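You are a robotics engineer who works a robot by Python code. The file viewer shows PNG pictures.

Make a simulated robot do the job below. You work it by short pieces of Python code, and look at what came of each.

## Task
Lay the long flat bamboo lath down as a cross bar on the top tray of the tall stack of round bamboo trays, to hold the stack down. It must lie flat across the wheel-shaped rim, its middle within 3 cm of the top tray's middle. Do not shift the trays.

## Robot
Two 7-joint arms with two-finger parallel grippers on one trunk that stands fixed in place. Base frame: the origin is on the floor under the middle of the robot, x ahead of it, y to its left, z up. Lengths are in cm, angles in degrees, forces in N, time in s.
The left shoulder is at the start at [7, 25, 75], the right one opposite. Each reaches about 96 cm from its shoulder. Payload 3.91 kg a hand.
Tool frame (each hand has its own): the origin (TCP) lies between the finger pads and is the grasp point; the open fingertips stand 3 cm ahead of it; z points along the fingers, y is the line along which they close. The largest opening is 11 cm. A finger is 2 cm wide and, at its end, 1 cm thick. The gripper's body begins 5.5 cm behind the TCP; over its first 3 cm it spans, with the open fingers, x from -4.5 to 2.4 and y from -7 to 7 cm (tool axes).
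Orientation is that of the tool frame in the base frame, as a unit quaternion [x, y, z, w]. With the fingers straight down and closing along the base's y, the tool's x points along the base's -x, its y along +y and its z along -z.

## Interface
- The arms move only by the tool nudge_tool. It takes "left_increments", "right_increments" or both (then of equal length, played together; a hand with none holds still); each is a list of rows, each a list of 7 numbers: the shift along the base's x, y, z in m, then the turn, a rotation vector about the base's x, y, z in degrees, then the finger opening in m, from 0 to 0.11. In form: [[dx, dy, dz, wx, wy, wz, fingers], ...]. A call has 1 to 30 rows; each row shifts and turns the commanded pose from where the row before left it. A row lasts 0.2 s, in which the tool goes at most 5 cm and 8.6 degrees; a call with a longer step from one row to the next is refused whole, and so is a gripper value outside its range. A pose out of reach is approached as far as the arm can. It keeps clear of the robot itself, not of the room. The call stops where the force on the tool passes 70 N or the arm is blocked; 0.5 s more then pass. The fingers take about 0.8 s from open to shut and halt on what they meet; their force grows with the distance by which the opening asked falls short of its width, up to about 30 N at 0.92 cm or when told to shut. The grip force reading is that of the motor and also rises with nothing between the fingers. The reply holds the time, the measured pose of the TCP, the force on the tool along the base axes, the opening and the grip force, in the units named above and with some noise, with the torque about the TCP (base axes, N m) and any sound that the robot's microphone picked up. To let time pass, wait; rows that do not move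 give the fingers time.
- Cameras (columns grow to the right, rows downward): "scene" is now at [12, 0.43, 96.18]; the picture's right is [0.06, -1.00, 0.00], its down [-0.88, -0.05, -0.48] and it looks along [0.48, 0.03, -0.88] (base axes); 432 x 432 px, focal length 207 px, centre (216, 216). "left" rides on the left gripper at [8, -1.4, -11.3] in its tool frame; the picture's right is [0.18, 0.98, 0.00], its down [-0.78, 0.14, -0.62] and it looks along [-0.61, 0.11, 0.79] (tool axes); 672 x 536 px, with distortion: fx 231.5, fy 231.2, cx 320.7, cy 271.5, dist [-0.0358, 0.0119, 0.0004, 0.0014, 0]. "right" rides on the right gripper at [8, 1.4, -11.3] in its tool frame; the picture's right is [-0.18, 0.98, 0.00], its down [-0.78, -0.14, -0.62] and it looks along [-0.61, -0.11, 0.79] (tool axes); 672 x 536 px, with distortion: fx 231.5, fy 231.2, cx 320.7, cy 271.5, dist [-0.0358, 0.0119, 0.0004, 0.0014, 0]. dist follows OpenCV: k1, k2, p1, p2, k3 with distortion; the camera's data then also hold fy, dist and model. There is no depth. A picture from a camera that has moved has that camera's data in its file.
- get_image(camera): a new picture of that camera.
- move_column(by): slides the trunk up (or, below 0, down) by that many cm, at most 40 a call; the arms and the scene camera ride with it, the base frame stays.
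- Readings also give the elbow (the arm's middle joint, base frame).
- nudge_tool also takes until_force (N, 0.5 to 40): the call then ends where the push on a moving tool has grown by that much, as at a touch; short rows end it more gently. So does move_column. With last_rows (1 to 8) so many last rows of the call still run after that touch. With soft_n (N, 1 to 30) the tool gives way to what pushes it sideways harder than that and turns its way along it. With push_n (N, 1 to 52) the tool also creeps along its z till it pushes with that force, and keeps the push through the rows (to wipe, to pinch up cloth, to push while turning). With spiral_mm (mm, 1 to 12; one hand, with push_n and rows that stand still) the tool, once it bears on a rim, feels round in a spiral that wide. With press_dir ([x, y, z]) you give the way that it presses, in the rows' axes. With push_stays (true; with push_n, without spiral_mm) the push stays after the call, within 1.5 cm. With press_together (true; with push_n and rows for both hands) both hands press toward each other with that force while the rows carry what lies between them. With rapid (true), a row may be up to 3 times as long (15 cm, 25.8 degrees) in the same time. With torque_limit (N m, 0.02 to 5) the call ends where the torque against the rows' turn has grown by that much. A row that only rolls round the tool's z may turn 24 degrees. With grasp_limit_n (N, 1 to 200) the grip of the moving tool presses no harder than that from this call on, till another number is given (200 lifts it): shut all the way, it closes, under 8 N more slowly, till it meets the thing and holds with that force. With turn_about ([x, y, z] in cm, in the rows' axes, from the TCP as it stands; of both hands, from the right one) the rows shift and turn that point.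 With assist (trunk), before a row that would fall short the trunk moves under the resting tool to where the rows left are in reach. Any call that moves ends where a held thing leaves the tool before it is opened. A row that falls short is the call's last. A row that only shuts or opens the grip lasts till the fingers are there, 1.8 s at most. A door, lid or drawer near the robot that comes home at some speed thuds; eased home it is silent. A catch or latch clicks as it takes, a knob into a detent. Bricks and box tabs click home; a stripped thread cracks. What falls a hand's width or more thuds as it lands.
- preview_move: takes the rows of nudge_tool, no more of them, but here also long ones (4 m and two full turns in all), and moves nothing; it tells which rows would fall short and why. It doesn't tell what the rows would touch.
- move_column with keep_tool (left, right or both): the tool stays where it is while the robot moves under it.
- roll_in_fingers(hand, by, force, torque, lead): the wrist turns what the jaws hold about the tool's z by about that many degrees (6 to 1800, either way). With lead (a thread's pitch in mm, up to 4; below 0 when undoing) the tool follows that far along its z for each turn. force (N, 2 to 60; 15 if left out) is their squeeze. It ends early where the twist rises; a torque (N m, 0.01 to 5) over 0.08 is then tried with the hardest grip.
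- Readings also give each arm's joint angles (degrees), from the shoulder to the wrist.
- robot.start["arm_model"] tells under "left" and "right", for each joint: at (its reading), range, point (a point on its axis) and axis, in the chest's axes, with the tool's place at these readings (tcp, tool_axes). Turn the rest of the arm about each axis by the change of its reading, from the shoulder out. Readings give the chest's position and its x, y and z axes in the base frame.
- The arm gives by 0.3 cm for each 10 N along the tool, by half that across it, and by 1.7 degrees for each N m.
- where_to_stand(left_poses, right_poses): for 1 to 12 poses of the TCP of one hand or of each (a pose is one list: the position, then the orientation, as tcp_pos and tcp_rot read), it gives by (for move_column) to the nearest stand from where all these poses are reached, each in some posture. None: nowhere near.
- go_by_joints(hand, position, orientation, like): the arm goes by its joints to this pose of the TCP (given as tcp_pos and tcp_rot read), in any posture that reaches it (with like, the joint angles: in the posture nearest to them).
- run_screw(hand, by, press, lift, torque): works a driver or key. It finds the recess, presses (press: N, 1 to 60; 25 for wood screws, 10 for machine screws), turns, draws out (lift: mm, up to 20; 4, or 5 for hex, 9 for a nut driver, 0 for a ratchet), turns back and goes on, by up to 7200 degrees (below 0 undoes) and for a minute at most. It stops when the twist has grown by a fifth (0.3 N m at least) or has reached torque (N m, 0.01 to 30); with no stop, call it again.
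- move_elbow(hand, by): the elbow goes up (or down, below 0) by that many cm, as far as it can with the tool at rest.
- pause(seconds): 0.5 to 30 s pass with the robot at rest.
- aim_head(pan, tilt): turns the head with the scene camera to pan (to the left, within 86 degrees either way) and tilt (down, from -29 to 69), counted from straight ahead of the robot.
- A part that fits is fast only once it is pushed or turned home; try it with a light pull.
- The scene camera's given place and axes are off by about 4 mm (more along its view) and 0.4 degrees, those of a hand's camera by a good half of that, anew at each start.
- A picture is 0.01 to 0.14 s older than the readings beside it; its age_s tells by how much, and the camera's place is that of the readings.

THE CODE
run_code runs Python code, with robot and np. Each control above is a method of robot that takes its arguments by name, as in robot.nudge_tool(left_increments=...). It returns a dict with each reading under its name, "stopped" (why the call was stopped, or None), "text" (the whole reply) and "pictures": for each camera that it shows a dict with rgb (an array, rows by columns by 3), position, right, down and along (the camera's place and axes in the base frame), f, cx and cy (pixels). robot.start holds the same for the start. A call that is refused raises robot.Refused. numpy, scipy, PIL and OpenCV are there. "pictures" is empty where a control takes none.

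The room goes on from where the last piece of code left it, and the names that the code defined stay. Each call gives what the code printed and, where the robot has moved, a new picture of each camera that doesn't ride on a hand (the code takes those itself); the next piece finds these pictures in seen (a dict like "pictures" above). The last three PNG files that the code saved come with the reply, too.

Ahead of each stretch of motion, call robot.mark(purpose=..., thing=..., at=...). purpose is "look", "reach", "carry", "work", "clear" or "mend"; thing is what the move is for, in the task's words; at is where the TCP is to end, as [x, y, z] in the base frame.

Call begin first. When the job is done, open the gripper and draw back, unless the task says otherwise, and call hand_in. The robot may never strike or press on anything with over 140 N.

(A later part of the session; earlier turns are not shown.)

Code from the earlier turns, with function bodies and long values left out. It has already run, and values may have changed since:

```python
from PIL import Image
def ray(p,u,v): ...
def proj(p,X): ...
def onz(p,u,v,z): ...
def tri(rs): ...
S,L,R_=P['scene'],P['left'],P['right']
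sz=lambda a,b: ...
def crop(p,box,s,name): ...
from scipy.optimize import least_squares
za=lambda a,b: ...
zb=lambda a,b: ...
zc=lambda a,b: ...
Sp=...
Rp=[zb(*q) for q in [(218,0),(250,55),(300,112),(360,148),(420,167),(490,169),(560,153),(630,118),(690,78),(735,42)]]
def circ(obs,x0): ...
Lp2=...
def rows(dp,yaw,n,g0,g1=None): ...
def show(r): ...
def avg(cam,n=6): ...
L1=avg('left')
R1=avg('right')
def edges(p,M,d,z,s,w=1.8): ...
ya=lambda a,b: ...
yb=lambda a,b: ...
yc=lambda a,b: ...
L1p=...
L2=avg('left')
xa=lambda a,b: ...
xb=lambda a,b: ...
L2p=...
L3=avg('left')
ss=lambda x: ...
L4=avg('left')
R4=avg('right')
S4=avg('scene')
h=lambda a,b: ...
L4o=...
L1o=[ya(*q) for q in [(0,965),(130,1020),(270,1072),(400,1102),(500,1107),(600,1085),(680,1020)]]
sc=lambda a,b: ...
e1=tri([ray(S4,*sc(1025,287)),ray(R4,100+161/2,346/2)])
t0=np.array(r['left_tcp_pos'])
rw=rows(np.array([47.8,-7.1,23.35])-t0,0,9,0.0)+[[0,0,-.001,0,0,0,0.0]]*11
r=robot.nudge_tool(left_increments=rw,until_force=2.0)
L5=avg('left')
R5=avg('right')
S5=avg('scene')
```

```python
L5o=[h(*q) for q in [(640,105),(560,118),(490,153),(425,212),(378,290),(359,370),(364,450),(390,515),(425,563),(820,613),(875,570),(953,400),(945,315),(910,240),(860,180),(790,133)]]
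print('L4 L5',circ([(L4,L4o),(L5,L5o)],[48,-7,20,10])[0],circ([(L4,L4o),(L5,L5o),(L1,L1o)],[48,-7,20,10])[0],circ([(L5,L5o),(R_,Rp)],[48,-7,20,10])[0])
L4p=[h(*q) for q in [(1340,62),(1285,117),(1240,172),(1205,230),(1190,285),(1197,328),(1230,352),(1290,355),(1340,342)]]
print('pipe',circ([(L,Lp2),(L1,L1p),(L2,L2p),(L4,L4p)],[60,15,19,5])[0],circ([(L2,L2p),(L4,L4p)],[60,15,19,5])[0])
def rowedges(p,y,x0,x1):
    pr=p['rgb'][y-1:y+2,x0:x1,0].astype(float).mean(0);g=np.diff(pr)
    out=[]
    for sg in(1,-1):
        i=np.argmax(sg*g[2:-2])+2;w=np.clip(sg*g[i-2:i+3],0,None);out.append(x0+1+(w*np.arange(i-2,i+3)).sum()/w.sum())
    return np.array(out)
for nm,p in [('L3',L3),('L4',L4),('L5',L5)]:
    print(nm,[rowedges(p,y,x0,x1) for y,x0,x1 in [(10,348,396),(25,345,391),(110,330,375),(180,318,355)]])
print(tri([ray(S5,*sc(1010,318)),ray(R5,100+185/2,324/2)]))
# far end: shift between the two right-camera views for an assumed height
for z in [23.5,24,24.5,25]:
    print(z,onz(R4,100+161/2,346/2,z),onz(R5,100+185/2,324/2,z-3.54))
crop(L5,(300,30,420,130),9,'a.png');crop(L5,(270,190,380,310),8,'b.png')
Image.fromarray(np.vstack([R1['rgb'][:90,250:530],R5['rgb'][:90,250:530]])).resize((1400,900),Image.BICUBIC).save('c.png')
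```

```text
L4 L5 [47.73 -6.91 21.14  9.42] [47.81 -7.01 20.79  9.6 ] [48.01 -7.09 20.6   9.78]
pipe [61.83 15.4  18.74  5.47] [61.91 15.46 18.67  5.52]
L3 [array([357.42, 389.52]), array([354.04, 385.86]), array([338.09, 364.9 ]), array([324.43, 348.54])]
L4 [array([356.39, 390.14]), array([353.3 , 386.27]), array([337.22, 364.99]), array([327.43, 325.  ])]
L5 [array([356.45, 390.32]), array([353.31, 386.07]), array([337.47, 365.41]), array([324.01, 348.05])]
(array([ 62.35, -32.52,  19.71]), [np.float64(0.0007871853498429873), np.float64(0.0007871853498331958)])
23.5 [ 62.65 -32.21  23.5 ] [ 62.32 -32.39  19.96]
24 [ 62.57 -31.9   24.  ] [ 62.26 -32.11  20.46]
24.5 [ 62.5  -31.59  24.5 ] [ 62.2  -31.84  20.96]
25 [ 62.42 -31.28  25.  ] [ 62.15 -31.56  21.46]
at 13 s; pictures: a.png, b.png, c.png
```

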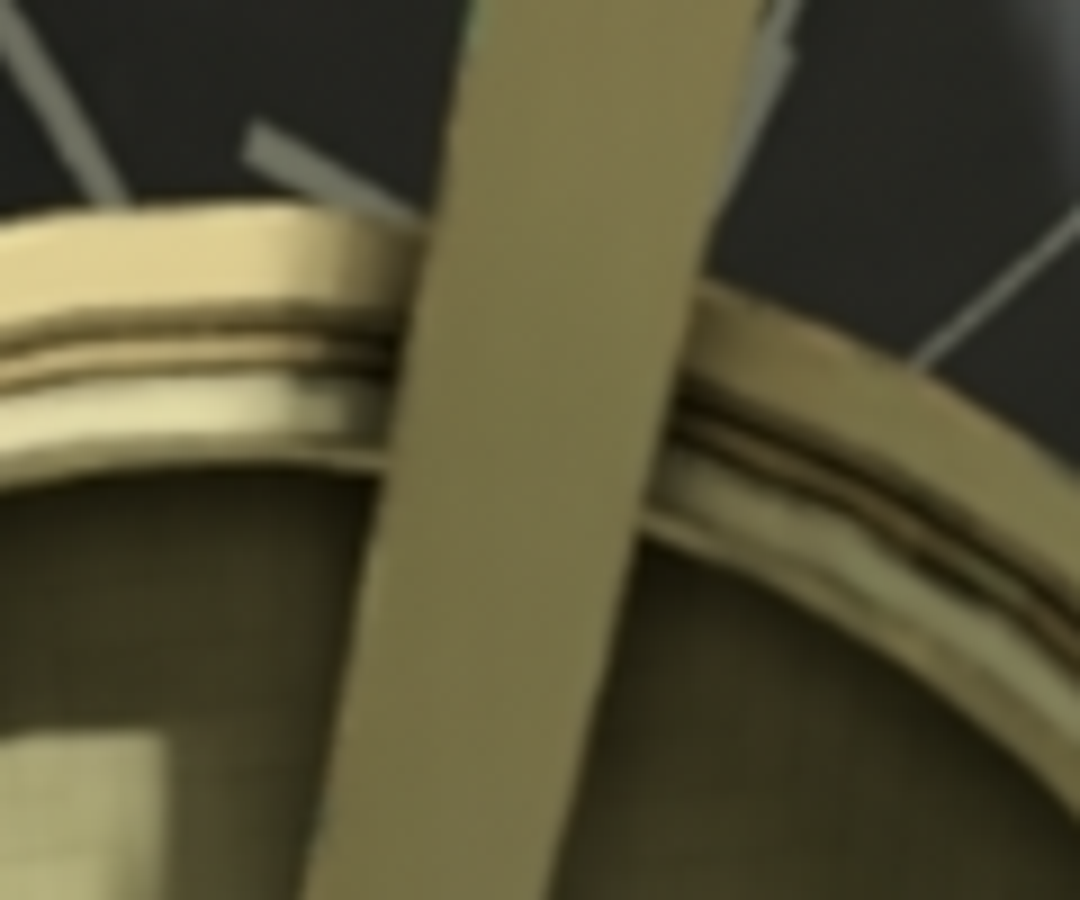

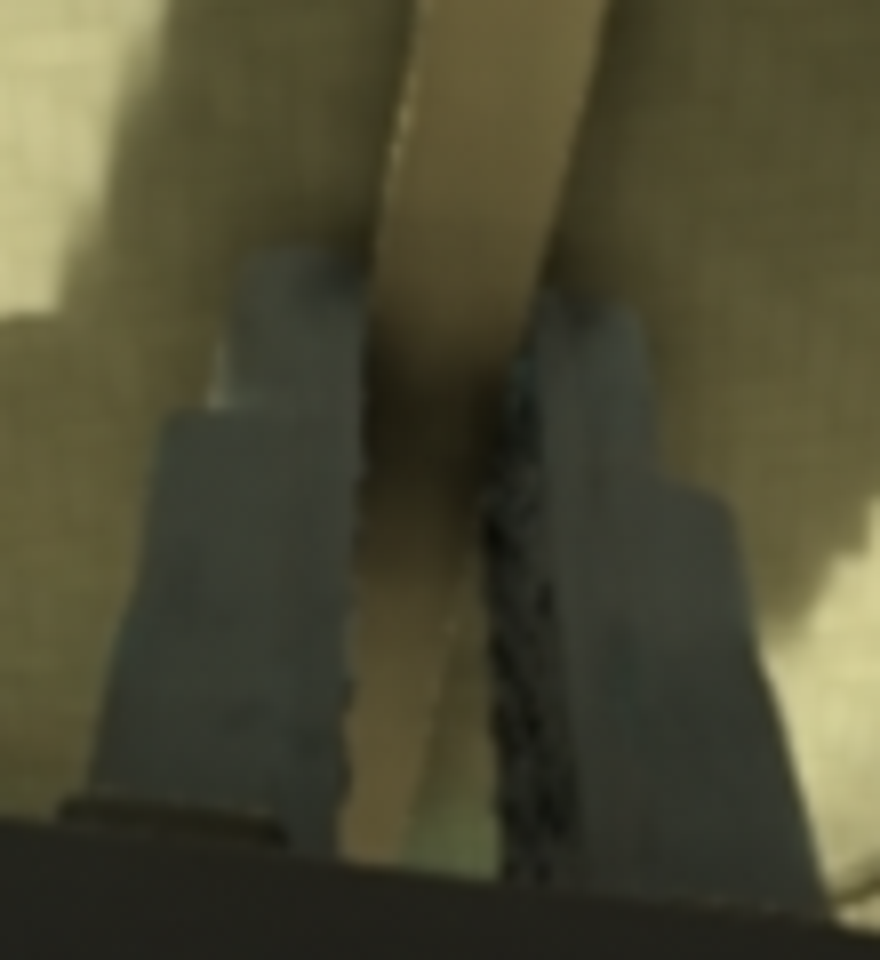

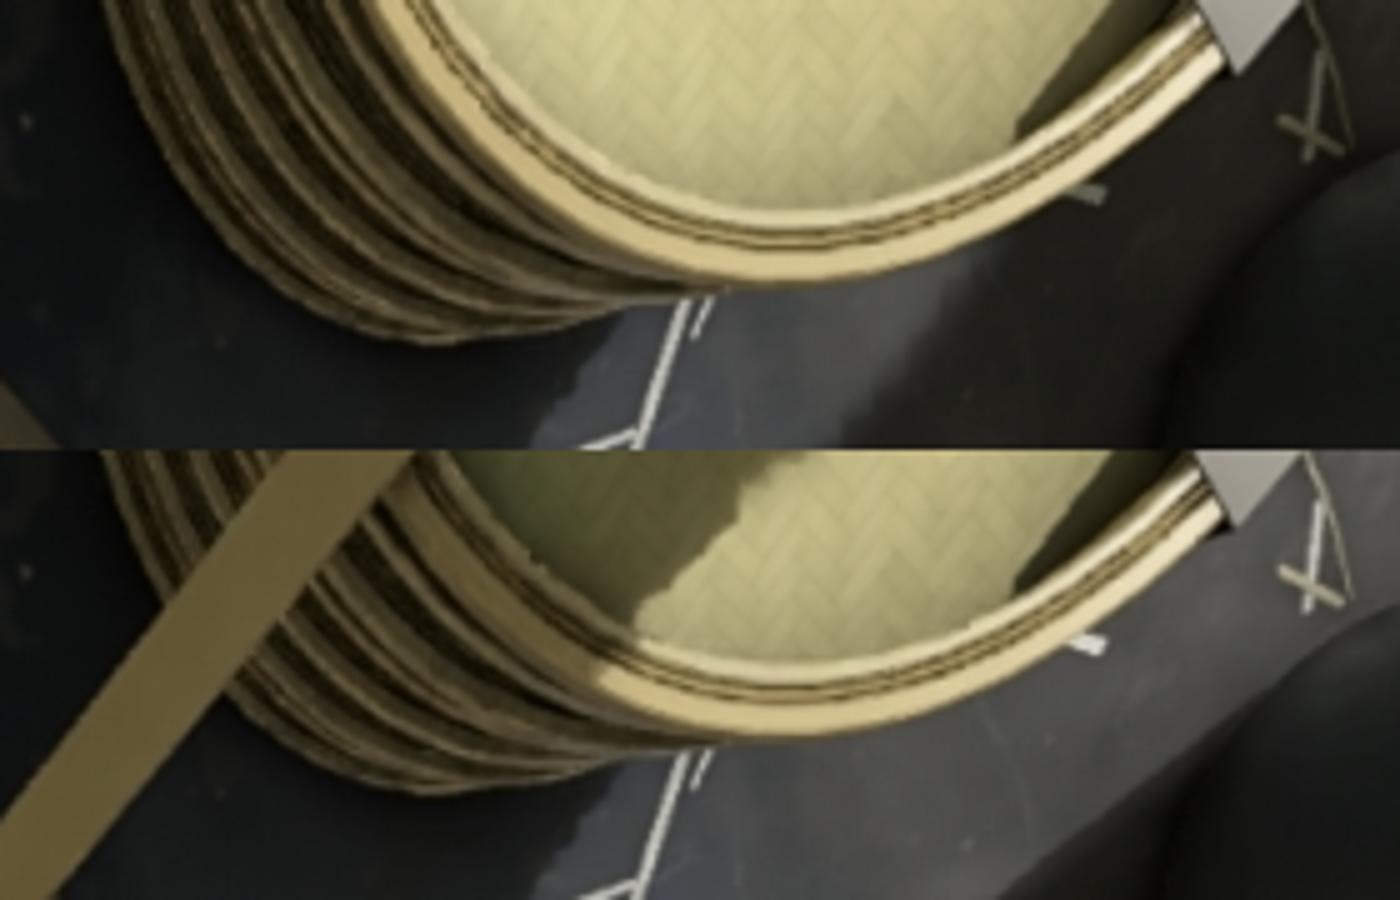

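```python
t0=np.array(r['left_tcp_pos']);T=np.array([54.,8.,38.])
robot.mark(purpose='clear',thing='long flat bamboo lath',at=T.tolist())
N=12;u=np.linspace(0,1,N+1);sh=ss((u-.25)/.75);sv=ss(u/.85)
rw=[[0,0,0,0,0,0,.02],[0,0,0,0,0,0,.035]]+[[*((T-t0)[:2]/100*(sh[i+1]-sh[i])).tolist(),float((T-t0)[2]/100*(sv[i+1]-sv[i])),0,0,0,float(min(.08,.04+.005*i))] for i in range(N)]
r=robot.nudge_tool(left_increments=rw);show(r)
L6=avg('left');R6=avg('right');S6=avg('scene')
crop(L6,(0,0,672,400),2,'a.png');crop(R6,(100,0,672,250),2,'b.png');crop(S6,(130,150,330,300),6,'c.png')
```

```text
{'stopped': None, 'time_s': 16.9, 'left_tcp_pos': [53.8, 8.2, 37.98], 'left_tcp_rot': [0.5, 0.866, 0.0, 0.002], 'left_contact_force': [-0.2, -0.4, 0.3], 'left_moment': [0.02, 0.04, -0.01], 'left_grip_width': 8.01, 'left_grasp_force': 0.1, 'left_joint angles': [54.1, 26.6, -70.6, 100.1, 58.7, -96.2, 5.9], 'left_elbow': [36.8, 41.4, 54.13], "left joints allow a turn about the tool's z of": [180.0, -180.0], 'chest position': [0.35, 0.02, 75.04]}
0]
trunk travel left (down, up): [-18.5, 75.5]
chest position: [0.35, 0.02, 75.04]
chest axes: [[1.0, 0.0, -0.0043], [0.0, 1.0, 0.0002], [0.0043, -0.0002, 1.0]]
head pan, tilt: [3.5, 61.1]
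heard: snap
at 17 s; pictures: scene, a.png, b.png, c.png
```

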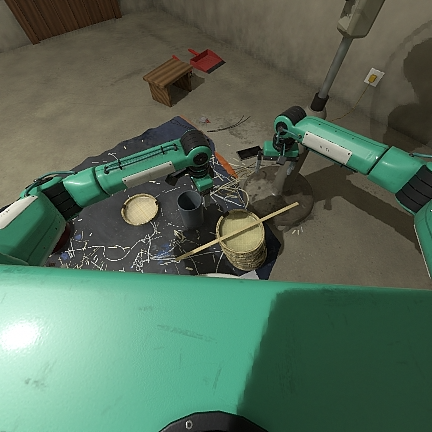

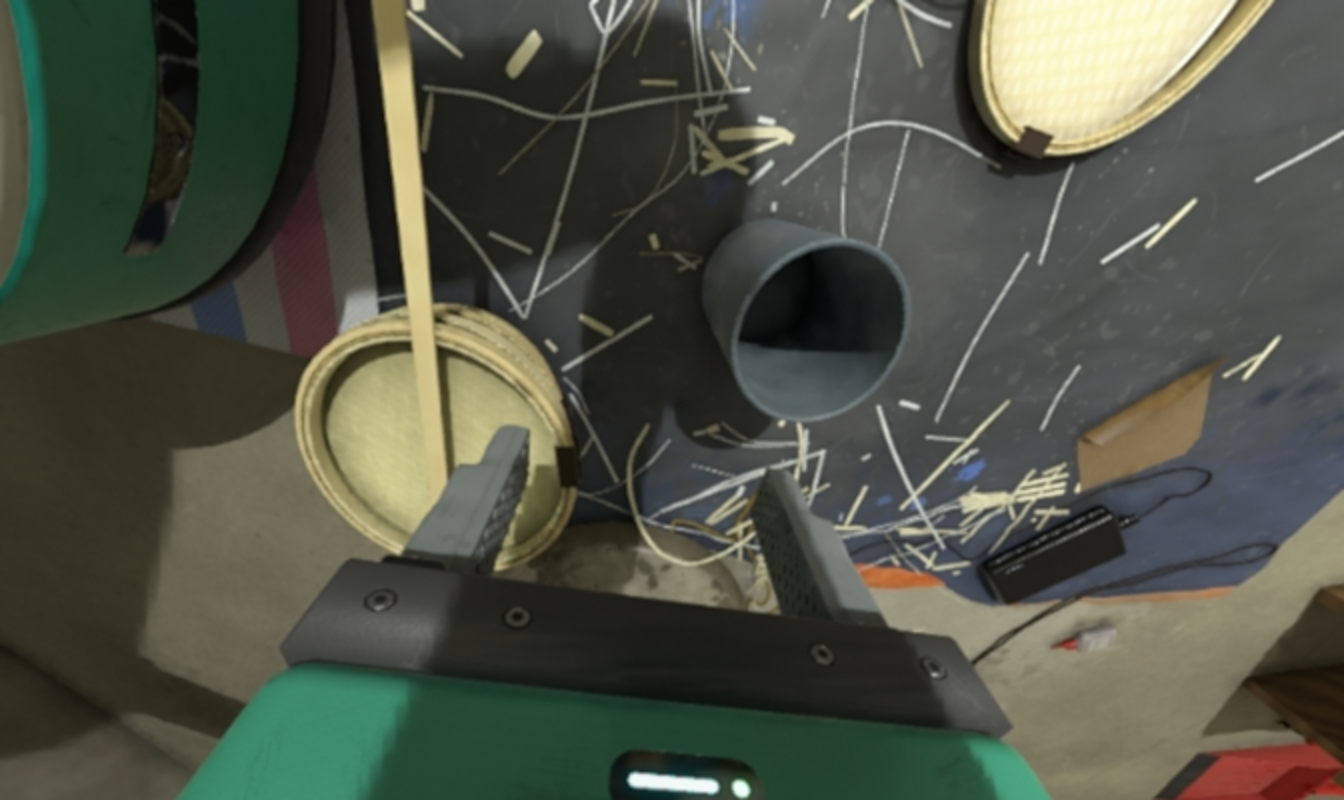

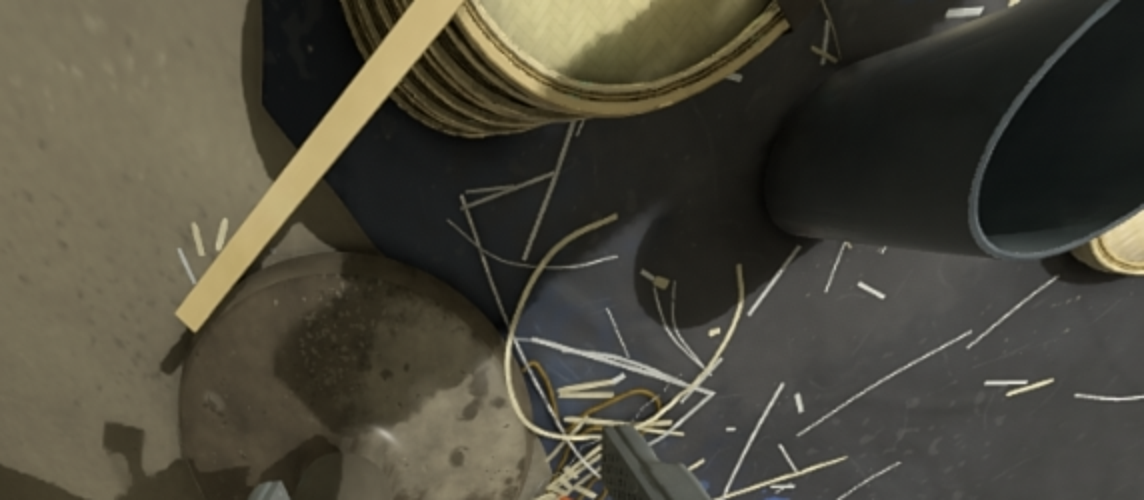

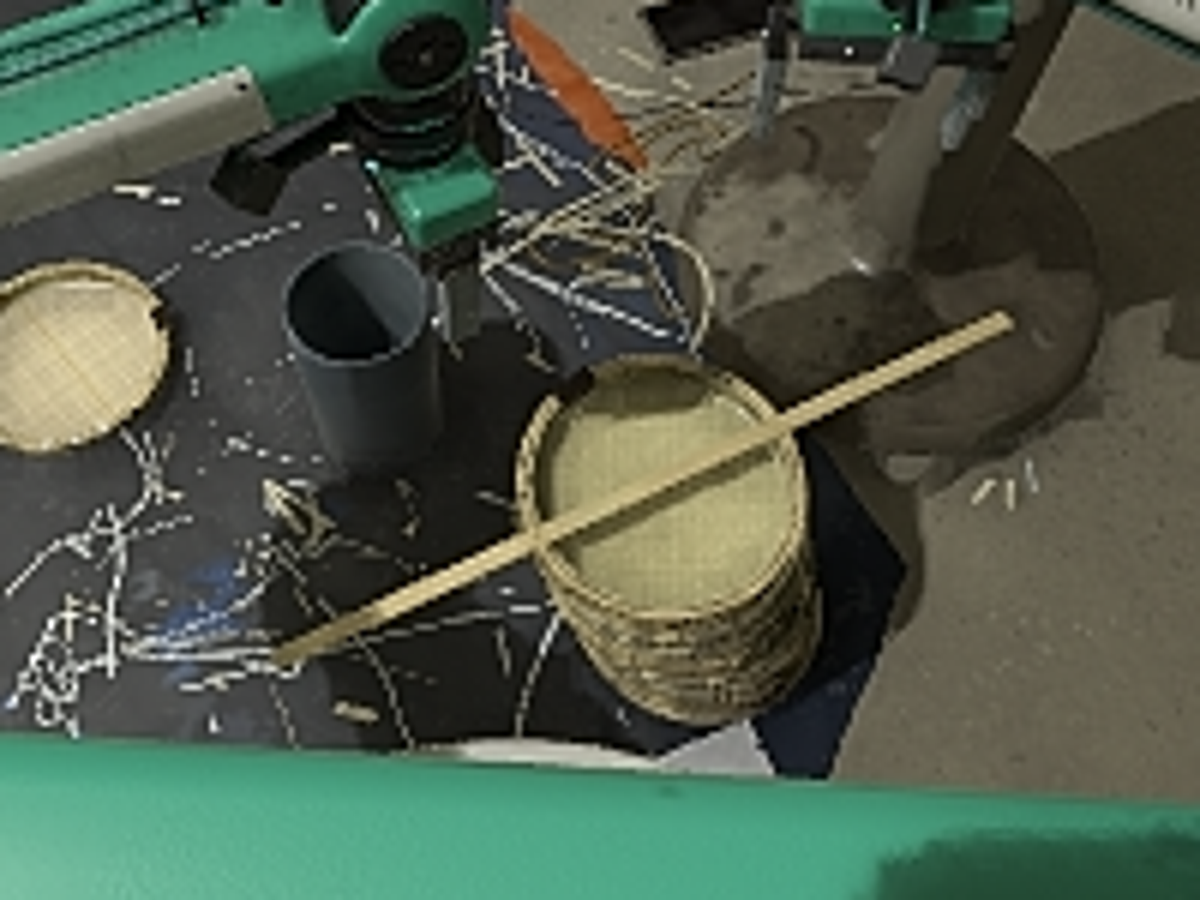

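```python
a,b=onz(S6,*sc(1010,318),20.9),onz(S6,*sc(273,660),20.9)
Q=np.array([onz(S6,*sc(*q),20.6)[:2] for q in [(660,354),(735,378),(808,500),(785,570),(680,622),(590,597),(517,470),(540,405)]])
c=least_squares(lambda x:np.linalg.norm(Q-x[:2],axis=1)-x[2],[48,-7,10]).x
print('len',np.linalg.norm(a-b),'mid',(a+b)/2,'tray',c,'offset',np.linalg.norm((a+b)[:2]/2-c[:2]))
Q0=np.array([onz(S,*q,20.6)[:2] for q in Sp]);print('tray at start',least_squares(lambda x:np.linalg.norm(Q0-x[:2],axis=1)-x[2],[48,-7,10]).x)
```

```text
len 56.296190800523966 mid [47.6  -7.61 20.9 ] tray [47.45 -7.21  9.78] offset 0.4215915587144734
tray at start [47.4  -7.1   9.77]
at 17 s; pictures: none, as the robot has not moved
```

Request:
hand_in()

```text
Handed in.
```

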